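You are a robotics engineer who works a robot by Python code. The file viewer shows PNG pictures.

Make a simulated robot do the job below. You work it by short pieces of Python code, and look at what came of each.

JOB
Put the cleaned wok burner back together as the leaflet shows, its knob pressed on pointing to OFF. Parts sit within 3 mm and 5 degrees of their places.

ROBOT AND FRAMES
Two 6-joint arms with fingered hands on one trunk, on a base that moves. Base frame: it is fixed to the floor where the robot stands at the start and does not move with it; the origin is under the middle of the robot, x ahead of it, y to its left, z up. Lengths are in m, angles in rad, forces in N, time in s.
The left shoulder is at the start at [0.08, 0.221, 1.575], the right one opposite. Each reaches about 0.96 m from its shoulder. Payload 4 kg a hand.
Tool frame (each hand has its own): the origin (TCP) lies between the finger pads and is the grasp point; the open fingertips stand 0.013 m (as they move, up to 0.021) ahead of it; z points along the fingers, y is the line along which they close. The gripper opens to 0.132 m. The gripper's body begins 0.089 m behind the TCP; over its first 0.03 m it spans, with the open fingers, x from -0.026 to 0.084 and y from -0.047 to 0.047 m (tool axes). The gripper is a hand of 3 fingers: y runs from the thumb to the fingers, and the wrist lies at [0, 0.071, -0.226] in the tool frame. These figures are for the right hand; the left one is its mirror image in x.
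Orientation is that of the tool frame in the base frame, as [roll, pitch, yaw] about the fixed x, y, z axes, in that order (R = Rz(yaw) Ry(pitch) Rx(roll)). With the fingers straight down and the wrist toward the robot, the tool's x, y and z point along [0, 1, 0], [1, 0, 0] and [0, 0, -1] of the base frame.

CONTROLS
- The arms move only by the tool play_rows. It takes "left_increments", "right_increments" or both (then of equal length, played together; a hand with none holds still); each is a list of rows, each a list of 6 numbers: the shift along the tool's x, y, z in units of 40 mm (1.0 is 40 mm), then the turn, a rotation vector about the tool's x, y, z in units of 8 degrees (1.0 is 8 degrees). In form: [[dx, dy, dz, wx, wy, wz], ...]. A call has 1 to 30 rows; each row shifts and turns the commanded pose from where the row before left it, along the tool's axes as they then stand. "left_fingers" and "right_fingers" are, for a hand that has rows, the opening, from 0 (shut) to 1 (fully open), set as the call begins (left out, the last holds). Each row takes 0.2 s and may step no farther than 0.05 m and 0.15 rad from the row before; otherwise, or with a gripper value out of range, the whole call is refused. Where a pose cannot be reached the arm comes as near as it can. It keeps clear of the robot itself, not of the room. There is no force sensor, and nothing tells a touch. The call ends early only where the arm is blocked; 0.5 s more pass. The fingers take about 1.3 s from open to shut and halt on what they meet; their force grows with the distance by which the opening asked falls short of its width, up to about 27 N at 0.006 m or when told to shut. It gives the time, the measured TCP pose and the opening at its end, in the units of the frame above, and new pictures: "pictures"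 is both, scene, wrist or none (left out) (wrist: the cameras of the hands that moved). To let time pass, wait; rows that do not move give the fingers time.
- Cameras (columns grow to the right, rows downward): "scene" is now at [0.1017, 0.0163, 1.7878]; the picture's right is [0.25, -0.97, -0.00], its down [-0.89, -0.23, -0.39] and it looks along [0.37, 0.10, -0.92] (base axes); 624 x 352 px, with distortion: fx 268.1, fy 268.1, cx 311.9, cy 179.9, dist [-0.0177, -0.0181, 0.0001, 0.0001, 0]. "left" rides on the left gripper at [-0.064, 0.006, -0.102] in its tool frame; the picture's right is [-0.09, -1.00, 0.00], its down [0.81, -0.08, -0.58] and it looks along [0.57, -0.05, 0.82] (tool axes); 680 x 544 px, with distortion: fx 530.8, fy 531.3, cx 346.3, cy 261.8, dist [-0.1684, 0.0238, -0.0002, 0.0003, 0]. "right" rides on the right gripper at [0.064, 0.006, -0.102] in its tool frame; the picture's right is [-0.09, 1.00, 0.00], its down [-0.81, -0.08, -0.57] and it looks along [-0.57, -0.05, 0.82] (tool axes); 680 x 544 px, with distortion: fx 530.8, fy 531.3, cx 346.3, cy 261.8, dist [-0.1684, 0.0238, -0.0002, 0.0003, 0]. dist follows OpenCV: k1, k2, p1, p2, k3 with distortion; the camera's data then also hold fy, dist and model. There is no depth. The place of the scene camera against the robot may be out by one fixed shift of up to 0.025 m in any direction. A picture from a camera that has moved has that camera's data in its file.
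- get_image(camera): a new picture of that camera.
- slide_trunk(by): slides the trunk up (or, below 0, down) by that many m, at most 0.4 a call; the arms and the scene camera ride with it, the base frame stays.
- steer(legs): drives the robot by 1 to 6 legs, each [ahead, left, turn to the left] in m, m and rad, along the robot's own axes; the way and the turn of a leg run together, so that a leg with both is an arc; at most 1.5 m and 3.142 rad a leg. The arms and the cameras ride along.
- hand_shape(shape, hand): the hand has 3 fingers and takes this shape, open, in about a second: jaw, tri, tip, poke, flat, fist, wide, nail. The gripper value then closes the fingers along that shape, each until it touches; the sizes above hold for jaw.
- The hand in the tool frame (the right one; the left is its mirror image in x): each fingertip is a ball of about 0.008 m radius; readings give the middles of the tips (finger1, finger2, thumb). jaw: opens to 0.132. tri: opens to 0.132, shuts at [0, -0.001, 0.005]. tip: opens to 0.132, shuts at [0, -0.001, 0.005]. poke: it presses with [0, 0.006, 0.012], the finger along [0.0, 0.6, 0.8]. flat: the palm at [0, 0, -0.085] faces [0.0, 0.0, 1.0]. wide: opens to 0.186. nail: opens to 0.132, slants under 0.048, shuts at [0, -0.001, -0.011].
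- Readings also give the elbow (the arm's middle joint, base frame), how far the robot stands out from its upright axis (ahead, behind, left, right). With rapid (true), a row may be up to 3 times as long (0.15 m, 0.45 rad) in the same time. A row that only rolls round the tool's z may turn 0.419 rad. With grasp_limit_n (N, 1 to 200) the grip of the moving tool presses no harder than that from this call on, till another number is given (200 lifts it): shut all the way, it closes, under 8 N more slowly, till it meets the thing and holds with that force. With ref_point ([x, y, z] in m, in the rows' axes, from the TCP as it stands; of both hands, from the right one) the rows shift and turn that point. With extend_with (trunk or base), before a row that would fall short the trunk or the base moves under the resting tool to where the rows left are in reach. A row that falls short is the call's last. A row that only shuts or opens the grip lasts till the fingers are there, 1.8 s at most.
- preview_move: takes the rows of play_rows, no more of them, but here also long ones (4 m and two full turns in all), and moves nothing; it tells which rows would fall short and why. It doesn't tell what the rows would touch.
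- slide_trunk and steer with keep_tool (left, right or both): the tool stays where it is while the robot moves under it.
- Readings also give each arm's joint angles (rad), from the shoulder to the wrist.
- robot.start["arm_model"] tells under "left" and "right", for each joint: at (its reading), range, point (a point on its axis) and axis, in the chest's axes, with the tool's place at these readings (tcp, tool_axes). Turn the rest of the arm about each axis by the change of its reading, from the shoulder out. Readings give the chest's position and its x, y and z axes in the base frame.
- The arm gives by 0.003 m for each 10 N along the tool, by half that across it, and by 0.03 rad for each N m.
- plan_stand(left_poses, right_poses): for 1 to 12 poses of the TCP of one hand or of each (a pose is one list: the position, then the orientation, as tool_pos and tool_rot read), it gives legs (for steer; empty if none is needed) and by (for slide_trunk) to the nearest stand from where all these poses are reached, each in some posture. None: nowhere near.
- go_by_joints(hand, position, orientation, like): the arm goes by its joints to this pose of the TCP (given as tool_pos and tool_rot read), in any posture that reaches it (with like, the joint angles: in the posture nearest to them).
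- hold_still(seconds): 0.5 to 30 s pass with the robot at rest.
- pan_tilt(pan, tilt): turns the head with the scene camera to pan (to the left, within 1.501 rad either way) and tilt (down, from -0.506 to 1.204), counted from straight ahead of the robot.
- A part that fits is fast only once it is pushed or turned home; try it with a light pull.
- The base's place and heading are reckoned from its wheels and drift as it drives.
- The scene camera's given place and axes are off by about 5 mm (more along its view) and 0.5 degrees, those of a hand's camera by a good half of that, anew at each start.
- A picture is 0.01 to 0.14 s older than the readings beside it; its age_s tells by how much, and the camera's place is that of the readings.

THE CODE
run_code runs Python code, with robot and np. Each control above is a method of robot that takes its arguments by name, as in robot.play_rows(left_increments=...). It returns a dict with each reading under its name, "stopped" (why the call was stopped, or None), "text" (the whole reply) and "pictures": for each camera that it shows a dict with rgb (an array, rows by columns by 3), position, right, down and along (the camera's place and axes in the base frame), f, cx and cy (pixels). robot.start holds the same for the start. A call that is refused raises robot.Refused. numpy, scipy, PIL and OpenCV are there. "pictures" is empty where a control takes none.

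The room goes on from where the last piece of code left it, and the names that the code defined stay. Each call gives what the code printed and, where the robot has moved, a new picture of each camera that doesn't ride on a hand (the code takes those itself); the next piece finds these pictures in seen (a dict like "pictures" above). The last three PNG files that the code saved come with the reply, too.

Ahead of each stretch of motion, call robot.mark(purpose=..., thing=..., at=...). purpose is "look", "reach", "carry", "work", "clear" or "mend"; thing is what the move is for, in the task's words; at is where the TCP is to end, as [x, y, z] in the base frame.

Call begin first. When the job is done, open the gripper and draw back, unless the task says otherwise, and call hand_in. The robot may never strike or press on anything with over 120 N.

Request:
begin()

```text
The code runs in /workdir/runs/start0.
time: 0.0
left_tool_pos: [0.5885, 0.28, 0.9389]
left_tool_rot: [-3.14, 0.0, 1.57]
left_grip_width: 0.1317
left_shape: jaw
left_fingertips: [[-0.0125, 0.0736, 0.0049], [0.0121, 0.0741, 0.0052], [0.0004, -0.0746, 0.0049]]
left_joint angles: [0.105, 0.677, 0.0, 0.583, -0.073, -1.953, -0.108]
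left_elbow: [0.3414, 0.25, 1.3048]
right_tool_pos: [0.3094, -0.5784, 0.9394]
right_tool_rot: [-3.14, -0.001, 1.57]
right_grip_width: 0.1319
right_shape: jaw
right_fingertips: [[0.0112, 0.0744, 0.0044], [-0.0118, 0.0741, 0.0048], [0.0001, -0.0747, 0.0041]]
right_joint angles: [0.876, 0.239, 0.0, 1.285, -0.56, -1.953, -0.974]
right_elbow: [0.1597, -0.3167, 1.2238]
trunk travel left (down, up): [-0.828, 0.012]
robot x, y, heading: [-0.0009, -0.0006, 0.001]
stands out: [0.716, 0.29, 0.324, 0.633]
chest position: [0.0045, -0.0011, 1.5753]
chest axes: [[1.0, 0.0, -0.0026], [0.0, 1.0, 0.0007], [0.0026, -0.0007, 1.0]]
head pan, tilt: [0.255, 1.169]
at 0 s; pictures: scene
```

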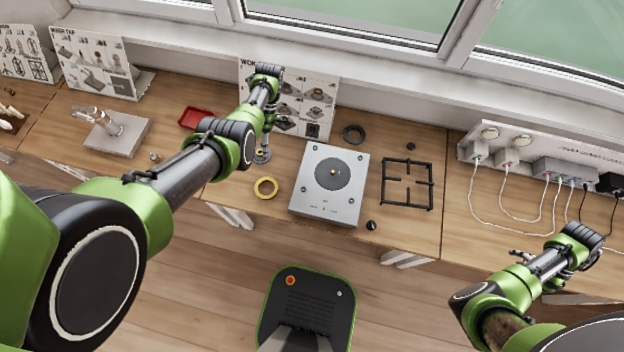

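```python
import numpy as np, cv2
from PIL import Image
print(robot.start.keys())
print(robot.start['arm_model'])
for c in ['scene','left','right']:
    r=robot.get_image(camera=c)
    p=r['pictures'][c]
    print(c,{k:v for k,v in p.items() if k!='rgb'})
    im=Image.fromarray(p['rgb'])
    if c=='scene':
        im=im.resize((1872,1056),Image.LANCZOS)
    im.save(f'{c}0.png')
    globals()['p0_'+c]=p
print(r['text'])
```

```text
dict_keys(['stopped', 'text', 'time', 'left_tool_pos', 'left_tool_rot', 'left_grip_width', 'left_shape', 'left_fingertips', 'left_joint angles', 'left_elbow', 'right_tool_pos', 'right_tool_rot', 'right_grip_width', 'right_shape', 'right_fingertips', 'right_joint angles', 'right_elbow', 'trunk travel left (down, up)', 'robot x, y, heading', 'stands out', 'chest position', 'chest axes', 'head pan, tilt', 'pictures', 'arm_model'])
{'left': {'at': [0.10507, 0.67789, 0.0, 0.58277, -0.07261, -1.95372, -0.10786], 'range': [[-1.8675, 1.8675], [-1.15192, 2.16421], [0.0, 0.0], [0.03491, 2.56563], [-2.86234, 2.86234], [-2.00713, 2.00713], [-3.00197, 3.00197]], 'point': [[0.0756, 0.2219, 0.1038], [0.0759, 0.2219, 0.0002], [0.1463, 0.2292, -0.0873], [0.3399, 0.2495, -0.2674], [0.4322, 0.2591, -0.3367], [0.6526, 0.2823, -0.4071], [0.6078, 0.2823, -0.4609]], 'axis': [[-0.0026, 0.0007, 1.0], [0.1049, -0.9945, 0.0009], [0.0, 0.0, 0.0], [0.1049, -0.9945, 0.0009], [-0.9478, -0.0997, 0.3028], [0.0828, -0.9942, -0.0682], [0.6397, 0.0006, 0.7687]], 'slides': [False, False, False, False, False, False, False], 'tcp': [0.5828, 0.2822, -0.633], 'tool_axes': [[0.0, 1.0, -0.0007], [1.0, 0.0, 0.0041], [0.0041, -0.0007, -1.0]]}, 'right': {'at': [0.87528, 0.23841, 0.0, 1.28421, -0.55973, -1.95372, -0.9732], 'range': [[-1.8675, 1.8675], [-1.15192, 2.16421], [0.0, 0.0], [0.03491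, 2.56563], [-2.86234, 2.86234], [-2.00713, 2.00713], [-3.00197, 3.00197]], 'point': [[0.0756, -0.2197, 0.1041], [0.0759, -0.2198, 0.0005], [0.0932, -0.2403, -0.1088], [0.1572, -0.3163, -0.3547], [0.2262, -0.3989, -0.3976], [0.375, -0.5772, -0.4083], [0.3303, -0.5773, -0.4621]], 'axis': [[0.0026, -0.0007, -1.0], [-0.7677, -0.6408, -0.0016], [0.0, 0.0, 0.0], [-0.7677, -0.6408, -0.0016], [0.6402, -0.7669, -0.0461], [-0.6355, -0.5623, 0.5291], [-0.6396, -0.0005, -0.7687]], 'slides': [False, False, False, False, False, False, False], 'tcp': [0.3053, -0.5774, -0.6342], 'tool_axes': [[0.0001, 1.0, -0.0007], [1.0, -0.0001, 0.0042], [0.0042, -0.0007, -1.0]]}}
scene {'position': array([0.1017, 0.0163, 1.7878]), 'right': array([ 0.2528, -0.9675, -0.0013]), 'down': array([-0.8919, -0.2325, -0.3878]), 'along': array([ 0.3749,  0.0992, -0.9218]), 'f': 268.1, 'cx': 311.9, 'cy': 179.9, 'fy': 268.1, 'dist': array([-0.0177, -0.0181,  0.0001,  0.0001,  0.    ]), 'model': 'radial', 'age_s': 0.037}
left {'position': array([0.5956, 0.2175, 1.0409]), 'right': array([-0.9958, -0.0919,  0.0013]), 'down': array([-0.0744,  0.814 ,  0.5761]), 'along': array([-0.054 ,  0.5735, -0.8174]), 'f': 530.8, 'cx': 346.3, 'cy': 261.8, 'fy': 531.3, 'dist': array([-0.1684,  0.0238, -0.0002,  0.0003,  0.    ]), 'model': 'radial', 'age_s': 0.021}
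right {'position': array([ 0.3145, -0.5155,  1.0408]), 'right': array([ 9.956e-01, -9.380e-02, -2.000e-04]), 'down': array([-0.0767, -0.8153,  0.5739]), 'along': array([-0.054 , -0.5714, -0.8189]), 'f': 530.8, 'cx': 346.3, 'cy': 261.8, 'fy': 531.3, 'dist': array([-0.1684,  0.0238, -0.0002,  0.0003,  0.    ]), 'model': 'radial', 'age_s': 0.033}
taken
at 0 s; pictures: scene0.png, left0.png, right0.png
```

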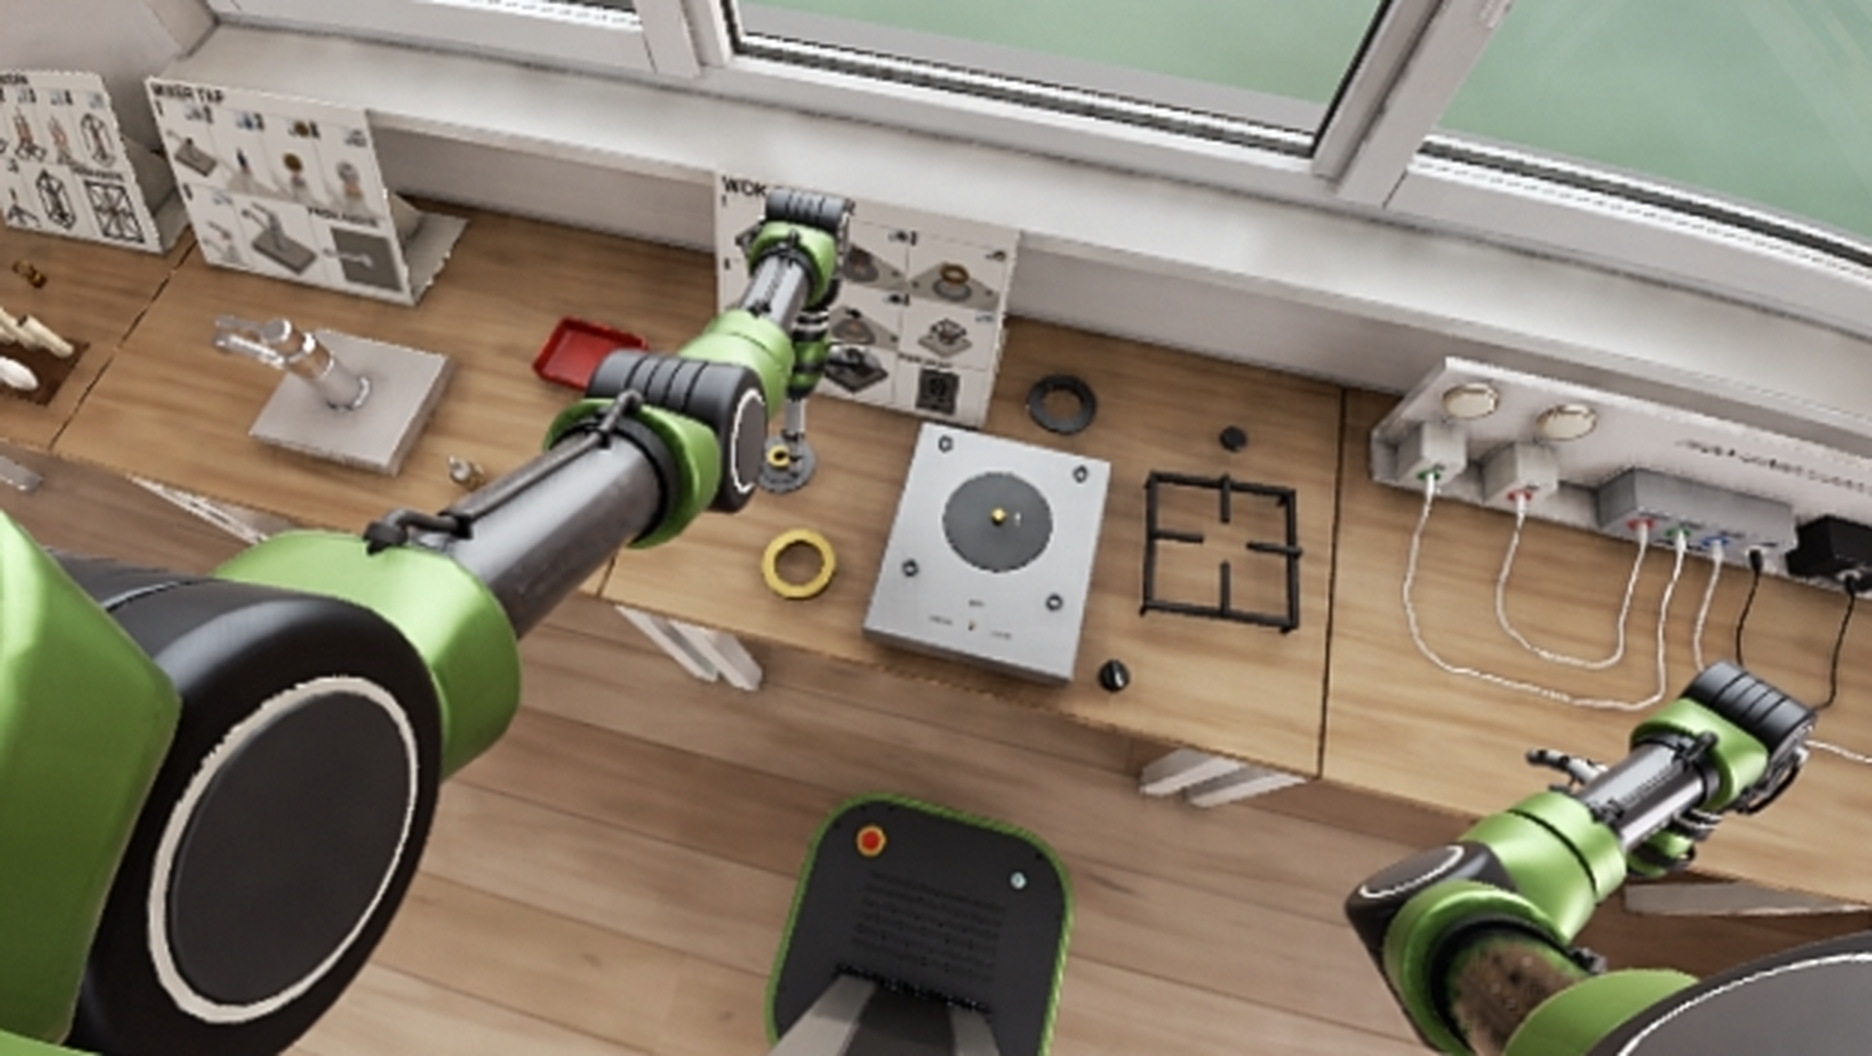

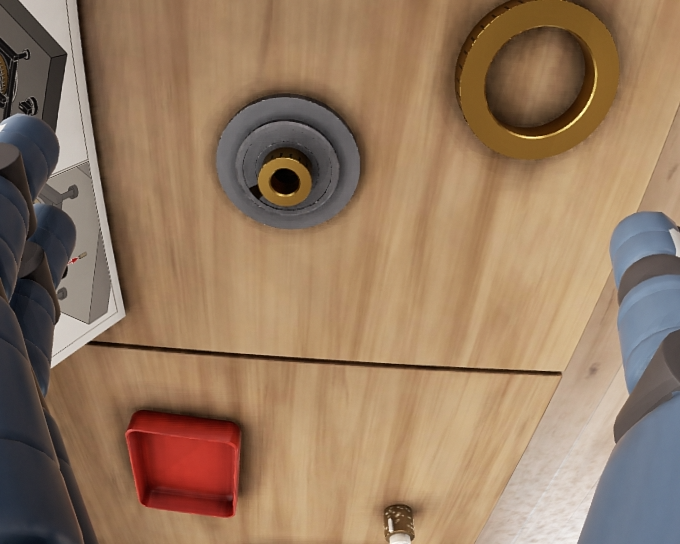

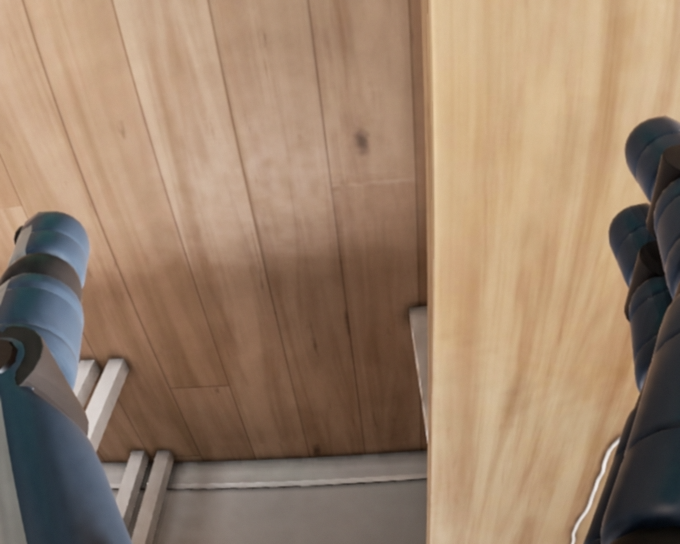

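```python
from scipy.spatial.transform import Rotation as Rot
def ray(p,u,v):
    K=np.array([[p['f'],0,p['cx']],[0,p['fy'],p['cy']],[0,0,1]])
    n=cv2.undistortPointsIter(np.array([[[u,v]]],float),K,np.array(p['dist'],float),None,None,(cv2.TERM_CRITERIA_COUNT|cv2.TERM_CRITERIA_EPS,100,1e-10))[0,0]
    d=n[0]*np.array(p['right'])+n[1]*np.array(p['down'])+np.array(p['along'])
    return np.array(p['position']),d/np.linalg.norm(d)
def hit(p,u,v,z):
    o,d=ray(p,u,v); return o+d*(z-o[2])/d[2]
def proj(p,X):
    X=np.atleast_2d(X)-np.array(p['position'])
    c=np.stack([X@p['right'],X@p['down'],X@p['along']],1)
    x=c[:,0]/c[:,2];y=c[:,1]/c[:,2];r2=x*x+y*y
    k1,k2,p1,p2,k3=p['dist']
    s=1+k1*r2+k2*r2**2+k3*r2**3
    xd=x*s+2*p1*x*y+p2*(r2+2*x*x); yd=y*s+p1*(r2+2*y*y)+2*p2*x*y
    return np.stack([p['f']*xd+p['cx'],p['fy']*yd+p['cy']],1)
def tri(*obs):
    A=np.zeros((3,3));b=np.zeros(3)
    rs=[ray(*o) for o in obs]
    for o,d in rs:
        M=np.eye(3)-np.outer(d,d);A+=M;b+=M@o
    X=np.linalg.solve(A,b)
    return X,[float(np.linalg.norm(np.cross(X-o,d))) for o,d in rs]
def crop(p,x0,y0,x1,y1,s,name,gamma=1.0,grid=0):
    a=p['rgb'] if isinstance(p,dict) else p
    a=a[y0:y1,x0:x1].astype(np.float32)
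    a=255*(np.clip(a,0,255)/255)**gamma
    a=cv2.resize(a,None,fx=s,fy=s,interpolation=cv2.INTER_CUBIC)
    a=np.clip(a,0,255).astype(np.uint8).copy()
    if grid:
        for x in range((x0//grid+1)*grid,x1,grid):
            X=int((x-x0+.5)*s);cv2.line(a,(X,0),(X,8),(255,0,0),1);cv2.putText(a,str(x),(X-12,20),0,.4,(255,0,0),1)
        for y in range((y0//grid+1)*grid,y1,grid):
            Y=int((y-y0+.5)*s);cv2.line(a,(0,Y),(8,Y),(255,0,0),1);cv2.putText(a,str(y),(10,Y+4),0,.4,(255,0,0),1)
    Image.fromarray(a).save(name)
def avg(cam,n=6):
    ps=[robot.get_image(camera=cam)['pictures'][cam] for i in range(n)]
    p=dict(ps[-1]);p['rgb']=np.mean([q['rgb'].astype(float) for q in ps],0).round().astype(np.uint8)
    return p
s0=avg('scene')
crop(s0,230,45,350,150,10,'a.png',grid=10)
crop(s0,240,115,450,240,7,'b.png',grid=10)
print(tri((s0,265.5,187.5),(p0_left,538,76)))
print(tri((s0,259,151.5),(p0_left,284,181)))
```

```text
(array([0.45909982, 0.30924138, 0.69722016]), [0.010895718335781773, 0.010895718335781797])
(array([0.62766458, 0.40779556, 0.67779336]), [0.005610470969963149, 0.005610470969963252])
at 0 s; pictures: a.png, b.png
```

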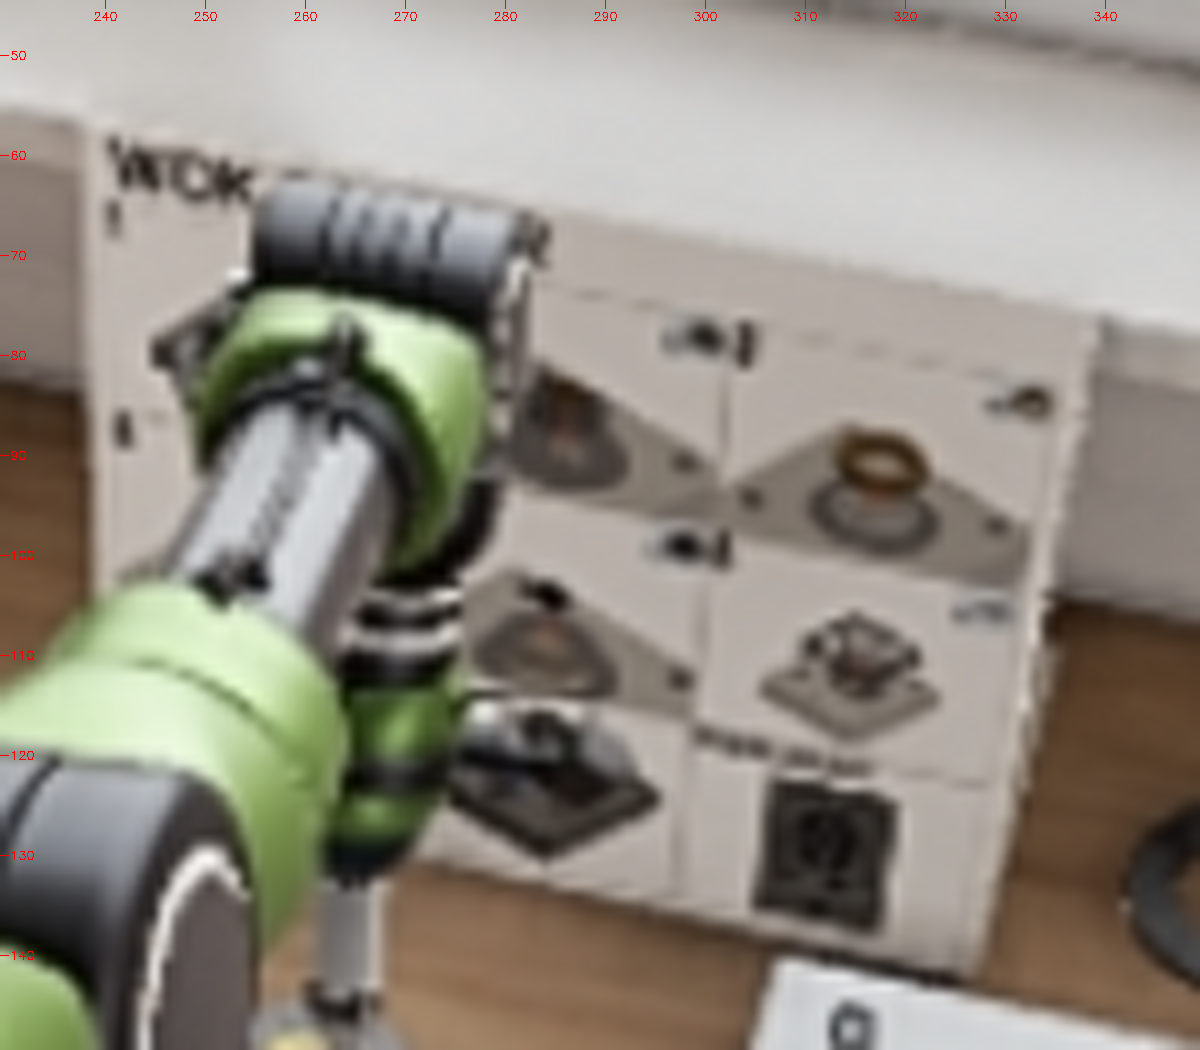

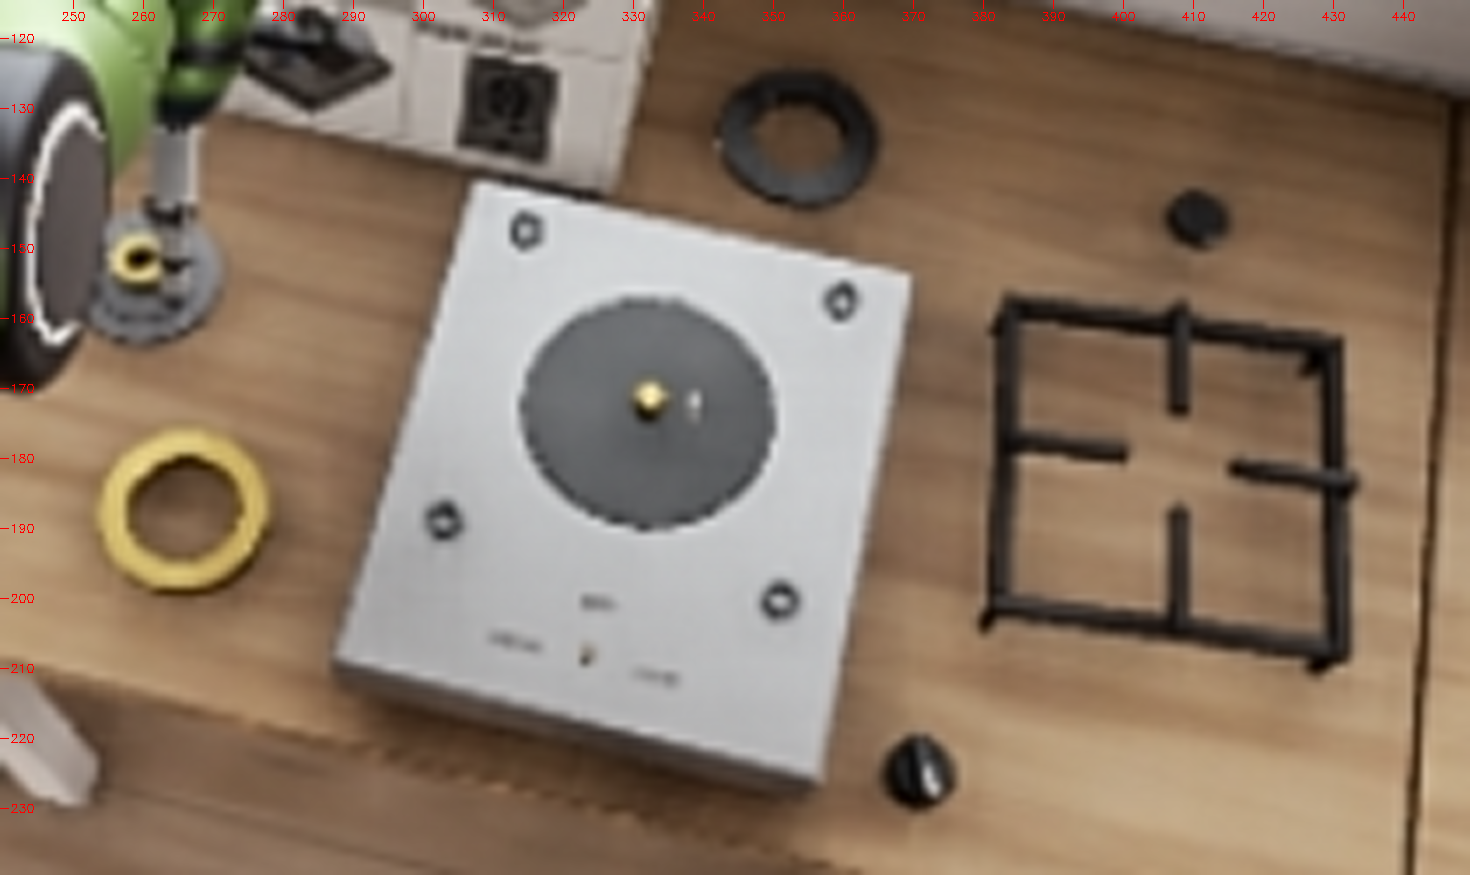

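```python
for z in [0.68,0.70]:
    print('z',z)
    for n,(u,v) in dict(ringbrass=(265.5,187.5),base=(260,154),capring=(353.5,134.5),smallcap=(410.5,145.5),knob=(370.5,225),trivet=(407.5,181),leafBR=(327,142),front1=(240,209),front2=(360,240),seam=(201,198)).items():
        print(n,hit(s0,u,v,z).round(3))
    for n,(u,v) in dict(ring=(538,76),base=(288,161),leafBL=(126,313),seam=(561,373)).items():
        print('L',n,hit(p0_left,u,v,z).round(3))
for n,(u,v) in dict(c1=(307,140.5),c2=(369.7,153.5),c3=(357,226),c4=(287,209),cen=(332,173.5),sp=(323.5,208.5)).items():
    print(n,hit(s0,u,v,0.74).round(3))
AM=robot.start['arm_model']
def fk(hand,q,chest=None,axes=None):
    m=AM[hand];T=np.eye(4);pts=[]
    for i in range(7):
        a=np.array(m['axis'][i]);p=np.array(m['point'][i])
        pts.append((T@np.r_[p,1])[:3])
        if np.linalg.norm(a)<.5: continue
        R=Rot.from_rotvec(a/np.linalg.norm(a)*(q[i]-m['at'][i])).as_matrix()
        S=np.eye(4);S[:3,:3]=R;S[:3,3]=p-R@p
        T=T@S
    P=(T@np.r_[m['tcp'],1])[:3];R=T[:3,:3]@np.array(m['tool_axes']).T
    return P,R,np.array(pts)
for h in ['left','right']:
    P,R,pts=fk(h,robot.start[h+'_joint angles']);print(P+robot.start['chest position'],R,pts)
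crop(p0_left,200,80,380,240,6,'a.png',gamma=.8,grid=20)
crop(p0_left,0,0,140,380,3,'b.png',gamma=.8,grid=20)
```

```text
z 0.68
ringbrass [0.465 0.325 0.68 ]
base [0.618 0.404 0.68 ]
capring [0.833 0.001 0.68 ]
smallcap [ 0.842 -0.273  0.68 ]
knob [ 0.416 -0.154  0.68 ]
trivet [ 0.655 -0.281  0.68 ]
leafBR [0.76  0.115 0.68 ]
front1 [0.343 0.4   0.68 ]
front2 [ 0.343 -0.123  0.68 ]
seam [0.347 0.584 0.68 ]
L ring [0.454 0.302 0.68 ]
L base [0.623 0.384 0.68 ]
L leafBL [0.769 0.547 0.68 ]
L seam [0.341 0.589 0.68 ]
z 0.7
ringbrass [0.458 0.32  0.7  ]
base [0.609 0.397 0.7  ]
capring [0.82  0.001 0.7  ]
smallcap [ 0.829 -0.268  0.7  ]
knob [ 0.41  -0.151  0.7  ]
trivet [ 0.645 -0.275  0.7  ]
leafBR [0.748 0.114 0.7  ]
front1 [0.339 0.393 0.7  ]
front2 [ 0.339 -0.12   0.7  ]
seam [0.342 0.573 0.7  ]
L ring [0.462 0.297 0.7  ]
L base [0.622 0.375 0.7  ]
L leafBL [0.759 0.529 0.7  ]
L seam [0.355 0.568 0.7  ]
c1 [0.709 0.199 0.74 ]
c2 [ 0.715 -0.086  0.74 ]
c3 [ 0.381 -0.094  0.74 ]
c4 [0.378 0.194 0.74 ]
cen [0.578 0.053 0.74 ]
sp [0.418 0.052 0.74 ]
[0.58698023 0.2811099  0.94185497] [[ 3.45669260e-04  9.99999855e-01  4.12052328e-03]
 [ 1.00000009e+00 -3.46769639e-04 -4.30853816e-04]
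 [-4.29429489e-04  4.12067181e-03 -1.00000007e+00]] [[ 7.56000000e-02  2.21900000e-01  1.03800000e-01]
 [ 7.59000051e-02  2.21899998e-01  2.00000015e-04]
 [ 1.46223052e-01  2.29186863e-01 -8.73629524e-02]
 [ 3.39665015e-01  2.49456378e-01 -2.67636116e-01]
 [ 4.31920190e-01  2.59045078e-01 -3.36997342e-01]
 [ 6.52275577e-01  2.82224651e-01 -4.07543573e-01]
 [ 6.07476693e-01  2.82254690e-01 -4.61344493e-01]]
[ 0.30996771 -0.57921853  0.94156828] [[-1.84949084e-04  9.99994863e-01  5.28130260e-03]
 [ 9.99998471e-01  1.91921601e-04 -1.87577567e-03]
 [-1.87718203e-03  5.28088054e-03 -9.99993360e-01]] [[ 7.56000000e-02 -2.19700000e-01  1.04100000e-01]
 [ 7.58999802e-02 -2.19800022e-01  4.99999964e-04]
 [ 9.32265364e-02 -2.40361818e-01 -1.08784185e-01]
 [ 1.57264729e-01 -3.16518911e-01 -3.54625632e-01]
 [ 2.26242917e-01 -3.99214040e-01 -3.97377184e-01]
 [ 3.74923430e-01 -5.77632608e-01 -4.07756943e-01]
 [ 3.30281610e-01 -5.77808797e-01 -4.61605033e-01]]
at 0 s; pictures: a.png, b.png
```

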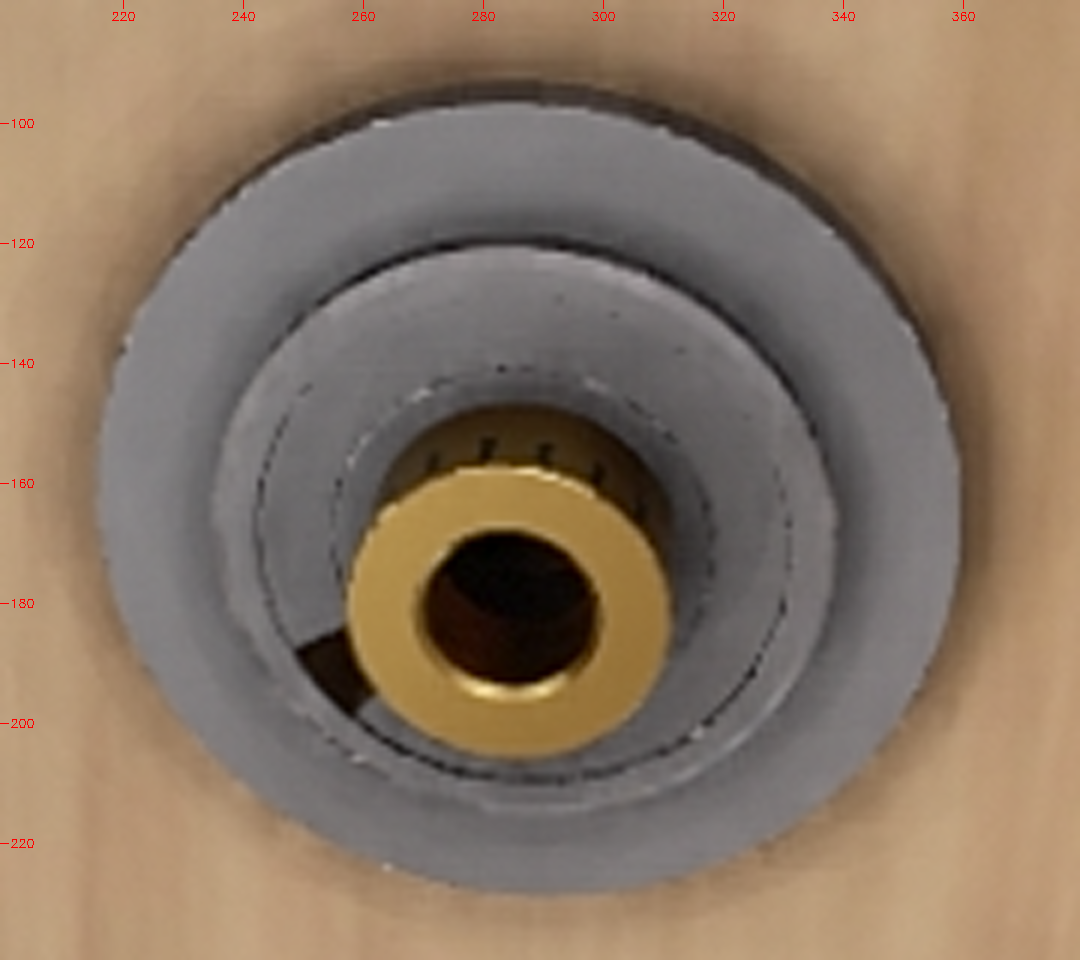

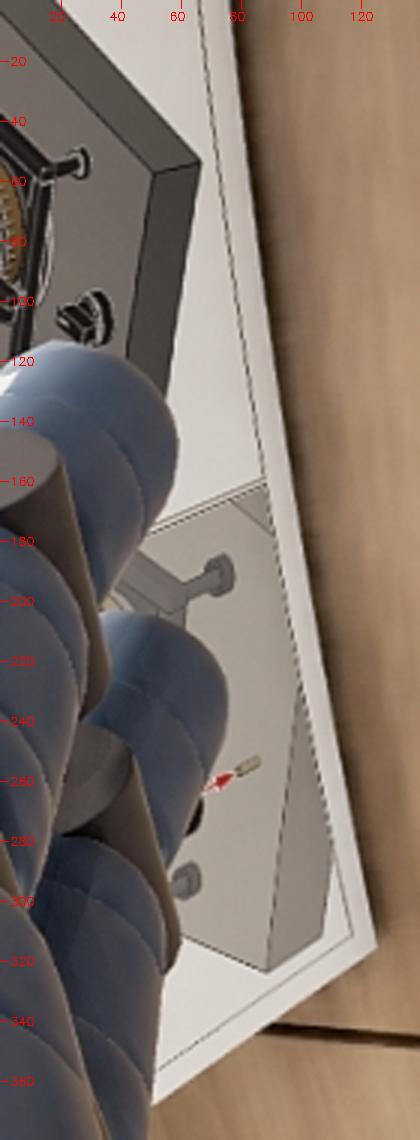

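```python
from scipy.optimize import least_squares
def Rdown(yaw): # yaw in deg
    return Rot.from_euler('xyz',[np.pi,0,np.radians(yaw)]).as_matrix()
IDX=[0,1,3,4,5,6]
def ik(hand,P,R,chest,q0):
    rg=np.array(AM[hand]['range'])[IDX]
    def f(x):
        q=np.zeros(7);q[IDX]=x
        p,r,_=fk(hand,q)
        return np.r_[p+chest-P,0.2*Rot.from_matrix(r@R.T).as_rotvec()]
    x0=np.clip(np.array(q0)[IDX],rg[:,0]+1e-3,rg[:,1]-1e-3)
    s=least_squares(f,x0,bounds=(rg[:,0],rg[:,1]),max_nfev=40)
    q=np.zeros(7);q[IDX]=s.x
    return q,np.linalg.norm(s.fun)
import time
t=time.time()
def sweep(hand,P,chest,yaws):
    q=np.array(robot.start[hand+'_joint angles']);out=[]
    for y in yaws:
        q,e=ik(hand,np.array(P),Rdown(y),np.array(chest),q)
        out.append((y,q.round(2),round(e,3)))
    return out
for ch in [(0.0,0,1.3),(0.12,0,1.35)]:
    print('chest',ch)
    for o in sweep('left',[0.58,0.05,0.78],ch,range(90,-271,-30)): print('L',o)
    for o in sweep('right',[0.83,0.0,0.70],ch,range(90,451,30)): print('R',o)
print(time.time()-t)
```

```text
chest (0.0, 0, 1.3)
L (90, array([-0.29,  1.1 ,  0.  ,  0.03,  0.19, -1.93,  0.28]), np.float64(0.032))
L (60, array([-0.35,  1.1 ,  0.  ,  0.03, -0.12, -1.95, -0.17]), np.float64(0.031))
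L (30, array([-0.41,  1.09,  0.  ,  0.03, -0.4 , -1.86, -0.61]), np.float64(0.04))
L (0, array([-0.45,  1.08,  0.  ,  0.03, -0.62, -1.69, -1.02]), np.float64(0.056))
L (-30, array([-0.48,  1.07,  0.  ,  0.03, -0.73, -1.47, -1.42]), np.float64(0.079))
L (-60, array([-0.46,  1.07,  0.  ,  0.03, -0.7 , -1.2 , -1.88]), np.float64(0.102))
L (-90, array([-0.4 ,  1.08,  0.  ,  0.03, -0.38, -0.95, -2.56]), np.float64(0.119))
L (-120, array([-0.41,  1.08,  0.  ,  0.03, -0.2 , -0.87, -3.  ]), np.float64(0.131))
L (-150, array([-0.52,  1.03,  0.  ,  0.03, -0.43, -0.79, -3.  ]), np.float64(0.18))
L (-180, array([-0.62,  0.92,  0.  ,  0.03, -0.78, -0.59, -3.  ]), np.float64(0.241))
L (-210, array([-0.19,  1.08,  0.  ,  0.03, -2.48,  1.64, -2.02]), np.float64(0.062))
L (-240, array([-0.23,  1.09,  0.  ,  0.03, -2.67,  1.82, -2.43]), np.float64(0.043))
L (-270, array([-0.27,  1.1 ,  0.  ,  0.03, -2.86,  1.93, -2.84]), np.float64(0.038))
R (90, array([-0.27,  1.  ,  0.  ,  0.21,  0.17, -1.41,  0.22]), np.float64(0.144))
R (120, array([-0.3 ,  1.  ,  0.  ,  0.21, -0.14, -1.41, -0.18]), np.float64(0.144))
R (150, array([-0.33,  1.  ,  0.  ,  0.21, -0.44, -1.31, -0.57]), np.float64(0.135))
R (180, array([-0.35,  0.98,  0.  ,  0.21, -0.67, -1.13, -0.93]), np.float64(0.12))
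R (210, array([-0.35,  0.96,  0.  ,  0.21, -0.83, -0.88, -1.28]), np.float64(0.101))
R (240, array([-0.34,  0.95,  0.  ,  0.21, -0.86, -0.6 , -1.68]), np.float64(0.083))
R (270, array([-0.31,  0.94,  0.  ,  0.21, -0.54, -0.34, -2.4 ]), np.float64(0.071))
R (300, array([-0.33,  0.97,  0.  ,  0.12, -0.27, -0.19, -3.  ]), np.float64(0.081))
R (330, array([-0.23,  0.95,  0.  ,  0.21, -2.28,  0.58, -1.42]), np.float64(0.081))
R (360, array([-0.22,  0.96,  0.  ,  0.21, -2.3 ,  0.86, -1.84]), np.float64(0.099))
R (390, array([-0.22,  0.98,  0.  ,  0.21, -2.45,  1.11, -2.19]), np.float64(0.118))
R (420, array([-0.24,  0.99,  0.  ,  0.21, -2.68,  1.3 , -2.54]), np.float64(0.134))
R (450, array([-0.24,  1.  ,  0.  ,  0.2 , -2.86,  1.4 , -2.94]), np.float64(0.146))
chest (0.12, 0, 1.35)
L (90, array([-0.36,  0.95,  0.  ,  0.03,  0.24, -1.96,  0.34]), np.float64(0.08))
L (60, array([-0.44,  0.96,  0.  ,  0.03, -0.06, -1.98, -0.08]), np.float64(0.077))
L (30, array([-0.51,  0.95,  0.  ,  0.03, -0.35, -1.92, -0.5 ]), np.float64(0.083))
L (0, array([-0.58,  0.94,  0.  ,  0.03, -0.58, -1.79, -0.89]), np.float64(0.098))
L (-30, array([-0.62,  0.92,  0.  ,  0.03, -0.74, -1.59, -1.26]), np.float64(0.118))
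L (-60, array([-0.62,  0.92,  0.  ,  0.03, -0.77, -1.34, -1.69]), np.float64(0.142))
L (-90, array([-0.55,  0.93,  0.  ,  0.03, -0.54, -1.05, -2.32]), np.float64(0.162))
L (-120, array([-0.49,  0.94,  0.  ,  0.03, -0.16, -0.91, -3.  ]), np.float64(0.172))
L (-150, array([-0.64,  0.9 ,  0.  ,  0.03, -0.38, -0.85, -3.  ]), np.float64(0.201))
L (-180, array([-0.78,  0.81,  0.  ,  0.03, -0.68, -0.71, -3.  ]), np.float64(0.248))
L (-210, array([-0.24,  0.93,  0.  ,  0.03, -2.45,  1.67, -2.03]), np.float64(0.11))
L (-240, array([-0.29,  0.94,  0.  ,  0.03, -2.64,  1.85, -2.4 ]), np.float64(0.091))
L (-270, array([-0.35,  0.95,  0.  ,  0.03, -2.86,  1.96, -2.79]), np.float64(0.08))
R (90, array([-0.31,  0.91,  0.  ,  0.21,  0.2 , -1.48,  0.25]), np.float64(0.089))
R (120, array([-0.35,  0.91,  0.  ,  0.21, -0.11, -1.5 , -0.14]), np.float64(0.09))
R (150, array([-0.39,  0.9 ,  0.  ,  0.21, -0.4 , -1.41, -0.53]), np.float64(0.082))
R (180, array([-0.42,  0.89,  0.  ,  0.21, -0.64, -1.24, -0.89]), np.float64(0.067))
R (210, array([-0.43,  0.87,  0.  ,  0.21, -0.81, -1.  , -1.24]), np.float64(0.048))
R (240, array([-0.41,  0.85,  0.  ,  0.21, -0.85, -0.71, -1.64]), np.float64(0.028))
R (270, array([-0.37,  0.84,  0.  ,  0.21, -0.59, -0.42, -2.3 ]), np.float64(0.015))
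R (300, array([-0.37,  0.92,  0.  ,  0.03, -0.25, -0.2 , -3.  ]), np.float64(0.034))
R (330, array([-0.43,  0.85,  0.  ,  0.03, -0.63, -0.02, -3.  ]), np.float64(0.098))
R (360, array([-0.24,  0.86,  0.  ,  0.21, -2.3 ,  0.93, -1.81]), np.float64(0.042))
R (390, array([-0.25,  0.88,  0.  ,  0.21, -2.44,  1.18, -2.16]), np.float64(0.062))
R (420, array([-0.27,  0.9 ,  0.  ,  0.21, -2.67,  1.37, -2.51]), np.float64(0.079))
R (450, array([-0.28,  0.91,  0.  ,  0.21, -2.86,  1.48, -2.9 ]), np.float64(0.091))
3.72861385345459
at 0 s; pictures: none, as the robot has not moved
```

```python
def ik(hand,P,R,chest,q0):
    rg=np.array(AM[hand]['range'])[IDX].copy(); rg[2,0]=0.25
    def f(x):
        q=np.zeros(7);q[IDX]=x
        p,r,_=fk(hand,q)
        return np.r_[p+chest-P,0.2*Rot.from_matrix(r@R.T).as_rotvec()]
    x0=np.clip(np.array(q0)[IDX],rg[:,0]+1e-3,rg[:,1]-1e-3)
    s=least_squares(f,x0,bounds=(rg[:,0],rg[:,1]),max_nfev=40)
    q=np.zeros(7);q[IDX]=s.x
    return q,np.linalg.norm(s.fun)
def sweep(hand,P,chest,yaws):
    q=np.array(robot.start[hand+'_joint angles']);q[3]=1.2;out=[]
    for y in yaws:
        q,e=ik(hand,np.array(P),Rdown(y),np.array(chest),q)
        out.append((y,q.round(2).tolist(),round(float(e),3)))
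    return out
for ch in [(0.0,0,1.35),(0.15,0,1.35),(0.15,0,1.45)]:
    print('chest',ch)
    for o in sweep('left',[0.58,0.05,0.78],ch,range(90,-151,-30)): print('L',o)
    for o in sweep('right',[0.83,0.0,0.70],ch,range(150,301,30)): print('R far',o)
    for o in sweep('right',[0.42,0.05,0.76],ch,range(150,301,30)): print('R knob',o)
```

```text
chest (0.0, 0, 1.35)
L (90, [-0.29, 0.83, 0.0, 0.46, 0.21, -2.01, 0.31], 0.016)
L (60, [-0.35, 0.85, 0.0, 0.42, -0.12, -2.01, -0.18], 0.016)
L (30, [-0.41, 0.65, 0.0, 0.81, -0.44, -2.01, -0.73], 0.009)
L (0, [-0.45, 0.51, 0.0, 1.06, -0.65, -1.86, -1.22], 0.0)
L (-30, [-0.46, 0.39, 0.0, 1.25, -0.7, -1.59, -1.66], 0.0)
L (-60, [-0.44, 0.29, 0.0, 1.4, -0.58, -1.29, -2.13], 0.0)
L (-90, [-0.38, 0.23, 0.0, 1.49, -0.27, -1.07, -2.71], 0.0)
L (-120, [-0.41, 0.2, 0.0, 1.5, -0.17, -0.98, -3.0], 0.054)
L (-150, [-0.54, 0.12, 0.0, 1.5, -0.38, -0.79, -3.0], 0.144)
R far (150, [-0.33, 0.92, 0.0, 0.25, -0.44, -1.24, -0.55], 0.154)
R far (180, [-0.35, 0.9, 0.0, 0.25, -0.68, -1.06, -0.89], 0.139)
R far (210, [-0.35, 0.89, 0.0, 0.25, -0.86, -0.82, -1.22], 0.121)
R far (240, [-0.33, 0.87, 0.0, 0.25, -0.93, -0.54, -1.6], 0.105)
R far (270, [-0.3, 0.86, 0.0, 0.25, -0.65, -0.27, -2.28], 0.094)
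R far (300, [-0.32, 0.85, 0.0, 0.25, -0.27, -0.17, -3.0], 0.101)
R knob (150, [-0.7, 0.23, 0.0, 1.34, -0.26, -2.01, -0.46], 0.059)
R knob (180, [-0.77, 0.24, 0.0, 1.38, -0.55, -2.01, -0.97], 0.02)
R knob (210, [-0.82, 0.19, 0.0, 1.48, -0.69, -1.84, -1.4], 0.0)
R knob (240, [-0.83, 0.09, 0.0, 1.6, -0.68, -1.53, -1.82], 0.0)
R knob (270, [-0.78, 0.0, 0.0, 1.7, -0.5, -1.22, -2.3], 0.0)
R knob (300, [-0.69, -0.04, 0.0, 1.75, -0.13, -1.03, -2.94], 0.0)
chest (0.15, 0, 1.35)
L (90, [-0.41, 0.03, 0.0, 1.66, 0.32, -2.01, 0.57], 0.072)
L (60, [-0.46, 0.0, 0.0, 1.67, -0.05, -2.01, -0.09], 0.085)
L (30, [-0.51, 0.04, 0.0, 1.65, -0.4, -2.01, -0.72], 0.063)
L (0, [-0.59, 0.09, 0.0, 1.64, -0.64, -2.01, -1.21], 0.016)
L (-30, [-0.63, 0.03, 0.0, 1.73, -0.71, -1.79, -1.61], 0.0)
L (-60, [-0.62, -0.06, 0.0, 1.83, -0.63, -1.46, -2.03], 0.0)
L (-90, [-0.55, -0.13, 0.0, 1.91, -0.37, -1.18, -2.56], 0.0)
L (-120, [-0.54, -0.17, 0.0, 1.93, -0.14, -1.06, -3.0], 0.029)
L (-150, [-0.74, -0.27, 0.0, 1.93, -0.34, -0.87, -3.0], 0.112)
R far (150, [-0.41, 0.87, 0.0, 0.25, -0.39, -1.48, -0.53], 0.066)
R far (180, [-0.44, 0.86, 0.0, 0.25, -0.63, -1.31, -0.9], 0.051)
R far (210, [-0.45, 0.84, 0.0, 0.25, -0.79, -1.07, -1.25], 0.031)
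R far (240, [-0.44, 0.83, 0.0, 0.25, -0.82, -0.78, -1.66], 0.011)
R far (270, [-0.39, 0.73, 0.0, 0.44, -0.48, -0.56, -2.42], 0.0)
R far (300, [-0.4, 0.81, 0.0, 0.25, -0.22, -0.36, -3.0], 0.034)
R knob (150, [-0.96, -0.15, 0.0, 1.79, -0.06, -2.01, -0.12], 0.075)
R knob (180, [-1.02, -0.12, 0.0, 1.78, -0.39, -2.01, -0.72], 0.054)
R knob (210, [-1.12, -0.06, 0.0, 1.77, -0.63, -2.01, -1.18], 0.01)
R knob (240, [-1.16, -0.13, 0.0, 1.85, -0.7, -1.76, -1.58], 0.0)
R knob (270, [-1.14, -0.23, 0.0, 1.93, -0.63, -1.41, -1.99], 0.0)
R knob (300, [-1.06, -0.3, 0.0, 1.99, -0.37, -1.1, -2.54], 0.0)
chest (0.15, 0, 1.45)
L (90, [-0.39, 0.23, 0.0, 1.18, 0.28, -2.01, 0.44], 0.013)
L (60, [-0.46, 0.24, 0.0, 1.14, -0.04, -2.01, -0.07], 0.023)
L (30, [-0.54, 0.22, 0.0, 1.2, -0.35, -2.01, -0.57], 0.005)
L (0, [-0.6, 0.15, 0.0, 1.29, -0.58, -1.84, -1.01], 0.0)
L (-30, [-0.63, 0.05, 0.0, 1.41, -0.69, -1.56, -1.42], 0.0)
L (-60, [-0.62, -0.05, 0.0, 1.53, -0.67, -1.23, -1.85], 0.0)
L (-90, [-0.55, -0.12, 0.0, 1.6, -0.44, -0.91, -2.43], 0.0)
L (-120, [-0.53, -0.15, 0.0, 1.62, -0.15, -0.77, -3.0], 0.023)
L (-150, [-0.71, -0.22, 0.0, 1.6, -0.39, -0.6, -3.0], 0.1)
R far (150, [-0.4, 0.75, 0.0, 0.25, -0.4, -1.25, -0.46], 0.11)
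R far (180, [-0.43, 0.73, 0.0, 0.25, -0.66, -1.09, -0.79], 0.097)
R far (210, [-0.44, 0.71, 0.0, 0.25, -0.87, -0.86, -1.09], 0.08)
R far (240, [-0.42, 0.69, 0.0, 0.25, -1.02, -0.58, -1.41], 0.063)
R far (270, [-0.38, 0.68, 0.0, 0.25, -0.94, -0.27, -1.92], 0.052)
R far (300, [-0.33, 0.68, 0.0, 0.25, -2.46, 0.18, -0.81], 0.05)
R knob (150, [-0.97, 0.06, 0.0, 1.33, -0.06, -2.01, -0.09], 0.019)
R knob (180, [-1.05, 0.06, 0.0, 1.35, -0.36, -2.01, -0.57], 0.001)
R knob (210, [-1.13, -0.01, 0.0, 1.43, -0.57, -1.82, -1.0], 0.0)
R knob (240, [-1.16, -0.1, 0.0, 1.52, -0.69, -1.53, -1.39], 0.0)
R knob (270, [-1.15, -0.2, 0.0, 1.61, -0.68, -1.18, -1.8], 0.0)
R knob (300, [-1.06, -0.27, 0.0, 1.67, -0.46, -0.84, -2.4], 0.0)
at 0 s; pictures: none, as the robot has not moved
```

```python
def rng(hand,P,chest):
    ys=list(range(70,-141,-10)) if hand=='left' else list(range(110,321,10))
    o=sweep(hand,P,chest,ys)
    ok=[y for y,q,e in o if e<1e-3 and abs(q[5])<1.97 and abs(q[6])<2.95 and q[3]>0.35]
    return (ok[0],ok[-1]) if ok else None
T=[('left',[0.62,0.39,0.71]),('left',[0.58,0.05,0.76]),('left',[0.46,0.31,0.70]),('right',[0.83,0,0.695]),('right',[0.84,-0.27,0.695]),('right',[0.655,-0.28,0.73]),('right',[0.58,0.05,0.78]),('right',[0.415,-0.155,0.71]),('right',[0.418,0.05,0.76])]
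for ch in [(0.12,0,1.25),(0.15,0,1.30),(0.15,0,1.37),(0.18,0,1.35)]:
    print(ch,[rng(h,P,ch) for h,P in T])
for n,(u,v) in dict(leg1=(250,227),leg1b=(237,226),leg2=(383,262),leg2b=(400,266)).items(): print(n,hit(s0,u,v,0.02).round(3))
for z in [.15,.25,.35]: print(z,[hit(s0,u,v,z).round(3) for u,v in [(285,265),(345,277),(258,320),(357,305)]])
for z in [0.95,1.0,1.05]: print(z,hit(s0,237.5,56,z).round(3),hit(s0,339.5,76,z).round(3))
```

```text
(0.12, 0, 1.25) [(30, -50), (-30, -100), (20, -60), (230, 280), (190, 250), (170, 250), (220, 290), (200, 270), (240, 310)]
(0.15, 0, 1.3) [(40, -50), (-20, -100), (30, -60), (230, 280), (190, 250), (160, 250), (220, 290), (190, 280), (240, 310)]
(0.15, 0, 1.37) [(60, -140), (-10, -100), (50, -60), None, (230, 260), (140, 250), (200, 290), (170, 280), (220, 310)]
(0.18, 0, 1.35) [(50, -50), (-20, -110), (50, -60), (240, 280), (190, 250), (150, 250), (210, 300), (180, 280), (230, 320)]
leg1 [0.387 0.52  0.02 ]
leg1b [0.371 0.607 0.02 ]
leg2 [ 0.387 -0.374  0.02 ]
leg2b [ 0.39  -0.482  0.02 ]
0.15 [array([0.205, 0.208, 0.15 ]), array([ 0.228, -0.146,  0.15 ]), array([-0.11 ,  0.268,  0.15 ]), array([ 0.101, -0.241,  0.15 ])]
0.25 [array([0.198, 0.197, 0.25 ]), array([ 0.221, -0.136,  0.25 ]), array([-0.098,  0.252,  0.25 ]), array([ 0.101, -0.225,  0.25 ])]
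0.35 [array([0.192, 0.185, 0.35 ]), array([ 0.213, -0.126,  0.35 ]), array([-0.085,  0.237,  0.35 ]), array([ 0.101, -0.21 ,  0.35 ])]
0.95 [0.915 0.557 0.95 ] [0.914 0.114 0.95 ]
1.0 [0.867 0.524 1.   ] [0.866 0.108 1.   ]
1.05 [0.818 0.492 1.05 ] [0.817 0.102 1.05 ]
at 0 s; pictures: none, as the robot has not moved
```

```python
from scipy.spatial.transform import Slerp
from scipy.interpolate import PchipInterpolator
ST={'r':robot.start}
def upd(r):
    ST['r']=r; return r
def pose(hand,r=None):
    r=r or ST['r']
    return np.array(r[hand+'_tool_pos'],float),Rot.from_euler('xyz',r[hand+'_tool_rot']).as_matrix()
def yaw_of(R): return np.degrees(np.arctan2(R[1,0],R[0,0]))
def plan(P0,R0,wps,n=None,vmax=0.04,wmax=0.14,ease=0.25):
    """wps: list of (P,R). smooth path, returns list of poses"""
    Ps=[np.array(P0,float)]+[np.array(w[0],float) for w in wps];Rs=[R0]+[w[1] for w in wps]
    d=[max(np.linalg.norm(Ps[i+1]-Ps[i])/vmax,Rot.from_matrix(Rs[i].T@Rs[i+1]).magnitude()/wmax,1e-3) for i in range(len(wps))]
    s=np.r_[0,np.cumsum(d)]
    fp=PchipInterpolator(s,np.array(Ps)) ; fr=Slerp(s,Rot.from_matrix(np.array(Rs)))
    def gen(n):
        t=(np.arange(n)+.5)/n
        v=np.minimum(1,np.minimum(t,1-t)/ease*0.75+0.25) if ease else np.ones(n)
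        u=np.clip(np.cumsum(v)/v.sum()*s[-1],0,s[-1])
        return [(fp(x),fr(x).as_matrix()) for x in u]
    if n: return gen(n)
    n=max(1,int(np.ceil(s[-1])))
    while True:
        ps=gen(n);rows=np.array(torows(P0,R0,ps))
        if np.linalg.norm(rows[:,:3],axis=1).max()*.04<=min(vmax*1.15,0.049) and np.linalg.norm(rows[:,3:],axis=1).max()*np.radians(8)<=0.149: return ps
        n+=1
def torows(P0,R0,ps):
    rows=[];P,R=np.array(P0),R0
    for p,r in ps:
        rows.append(np.r_[R.T@(p-P)/0.04,Rot.from_matrix(R.T@r).as_rotvec()/np.radians(8)].tolist());P,R=p,r
    return rows
def check(hand,ps,chest=None,q=None):
    r=ST['r'];chest=np.array(r['chest position']) if chest is None else np.array(chest)
    q=np.array(r[hand+'_joint angles']) if q is None else q
    for i,(p,R) in enumerate(ps):
        q,e=ik(hand,p,R,chest,q)
        if i%3==0 or i==len(ps)-1 or e>1e-3: print(hand,i,p.round(3),round(yaw_of(R)),q.round(2),round(e,4))
    return q
def Rp(yaw,pitch): # pitch: tilt tool z toward tool +x
    return Rdown(yaw)@Rot.from_euler('y',np.radians(pitch)).as_matrix()
PL,RL=pose('left');PR,RR=pose('right')
psR=plan(PR,RR,[([0.40,-0.44,1.02],Rdown(175)),([0.45,-0.21,1.13],Rdown(255))])
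psL=plan(PL,RL,[([0.53,0.31,0.98],Rp(40,5)),([0.44,0.35,1.09],Rp(5,12))],n=len(psR))
print(len(psR));check('left',psL);check('right',psR)
rl=torows(PL,RL,psL);rr=torows(PR,RR,psR)
print(robot.preview_move(left_increments=rl,right_increments=rr)['text'])
```

```text
24
left 0 [0.588 0.28  0.939] 89 [ 0.1   0.7   0.    0.53 -0.09 -1.93 -0.12] 0.0
left 3 [0.584 0.283 0.941] 81 [ 0.09  0.64  0.    0.64 -0.18 -1.96 -0.24] 0.0
left 6 [0.572 0.289 0.948] 69 [ 0.07  0.54  0.    0.85 -0.33 -2.   -0.46] 0.0
left 8 [0.561 0.295 0.955] 60 [ 0.06  0.46  0.    1.   -0.43 -2.01 -0.63] 0.0012
left 9 [0.555 0.298 0.96 ] 56 [ 0.05  0.41  0.    1.08 -0.48 -2.01 -0.72] 0.0007
left 12 [0.535 0.308 0.976] 43 [ 0.05  0.29  0.    1.31 -0.62 -1.97 -0.98] 0.0
left 15 [0.51  0.319 1.001] 30 [ 0.06  0.16  0.    1.56 -0.7  -1.89 -1.23] 0.0
left 18 [0.477 0.334 1.042] 17 [ 0.1   0.01  0.    1.85 -0.73 -1.8  -1.5 ] 0.0
left 21 [0.45  0.346 1.077] 8 [ 0.15 -0.08  0.    2.05 -0.71 -1.73 -1.7 ] 0.0
left 23 [0.44 0.35 1.09] 5 [ 0.17 -0.11  0.    2.12 -0.69 -1.7  -1.78] 0.0
right 0 [ 0.313 -0.576  0.941] 93 [ 0.86  0.23  0.    1.29 -0.58 -1.94 -1.  ] 0.0
right 3 [ 0.331 -0.559  0.953] 107 [ 0.79  0.19  0.    1.39 -0.64 -1.88 -1.19] 0.0
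right 6 [ 0.358 -0.525  0.973] 130 [ 0.66  0.1   0.    1.56 -0.7  -1.77 -1.47] 0.0
right 9 [ 0.383 -0.479  0.999] 156 [ 0.53  0.01  0.    1.74 -0.7  -1.64 -1.76] 0.0
right 12 [ 0.405 -0.427  1.027] -179 [ 0.4  -0.08  0.    1.91 -0.63 -1.52 -2.06] 0.0
right 15 [ 0.423 -0.364  1.059] -154 [ 0.25 -0.14  0.    2.06 -0.51 -1.45 -2.34] 0.0
right 18 [ 0.438 -0.289  1.094] -129 [ 0.08 -0.15  0.    2.19 -0.37 -1.44 -2.61] 0.0
right 21 [ 0.447 -0.232  1.12 ] -111 [-0.05 -0.13  0.    2.25 -0.27 -1.47 -2.78] 0.0
right 23 [ 0.45 -0.21  1.13] -105 [-0.1  -0.11  0.    2.26 -0.23 -1.49 -2.84] 0.0
every row is in reach
left fingertips at the last pose, as now bent (base frame): [[0.433, 0.277, 1.084], [0.456, 0.279, 1.089], [0.432, 0.426, 1.087]]
right fingertips at the last pose, as now bent (base frame): [[0.375, -0.202, 1.125], [0.381, -0.179, 1.124], [0.522, -0.229, 1.126]]
at 0 s; pictures: scene
```

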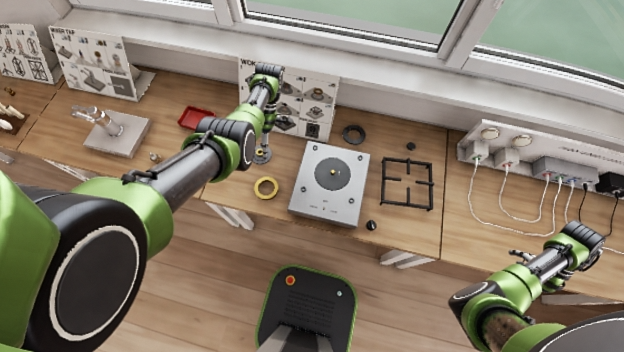

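```python
psL=plan(PL,RL,[([0.555,0.305,0.965],Rp(40,7)),([0.44,0.35,1.09],Rp(5,12))],n=len(psR))
rl=torows(PL,RL,psL)
print(np.abs(np.array(rl)).max(0))
robot.mark(purpose='look',thing='leaflet',at=[0.44,0.35,1.09])
r=upd(robot.play_rows(left_increments=rl,right_increments=rr))
print(r['text'])
PICS={}
PICS['L1']=avg('left',4);PICS['R1']=avg('right',4);PICS['S1']=avg('scene',4)
Image.fromarray(PICS['L1']['rgb'][::-1,::-1]).resize((1360,1088),Image.LANCZOS).save('a.png')
Image.fromarray(PICS['R1']['rgb']).resize((1360,1088),Image.LANCZOS).save('b.png')
```

```text
[0.23269379 0.28909329 0.47930663 0.08987905 0.07533668 0.54395943]
time: 6.0
left_tool_pos: [0.4364, 0.3504, 1.0918]
left_tool_rot: [-3.141, -0.207, 0.092]
left_grip_width: 0.1317
left_shape: jaw
left_fingertips: [[-0.0125, 0.0736, 0.0049], [0.0121, 0.0741, 0.0052], [0.0004, -0.0746, 0.0049]]
left_joint angles: [0.175, -0.112, 0.0, 2.131, -0.686, -1.705, -1.785]
left_elbow: [0.0757, 0.2206, 1.1989]
right_tool_pos: [0.4492, -0.2088, 1.1298]
right_tool_rot: [-3.139, 0.0, -1.832]
right_grip_width: 0.1319
right_shape: jaw
right_fingertips: [[0.0112, 0.0744, 0.0044], [-0.0118, 0.0741, 0.0048], [0.0001, -0.0747, 0.0041]]
right_joint angles: [-0.101, -0.117, 0.0, 2.272, -0.232, -1.487, -2.84]
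right_elbow: [0.074, -0.2213, 1.2011]
left joints allow a turn about the tool's z of: [1.047, -0.349]
right joints allow a turn about the tool's z of: [1.047, -0.175]
trunk travel left (down, up): [-0.828, 0.012]
robot x, y, heading: [-0.0009, -0.0006, 0.001]
stands out: [0.535, 0.29, 0.439, 0.299]
chest position: [0.0021, 0.0009, 1.5747]
chest axes: [[1.0, 0.0, -0.0014], [0.0, 1.0, -0.0002], [0.0014, 0.0002, 1.0]]
head pan, tilt: [0.255, 1.169]
at 6 s; pictures: scene, a.png, b.png
```

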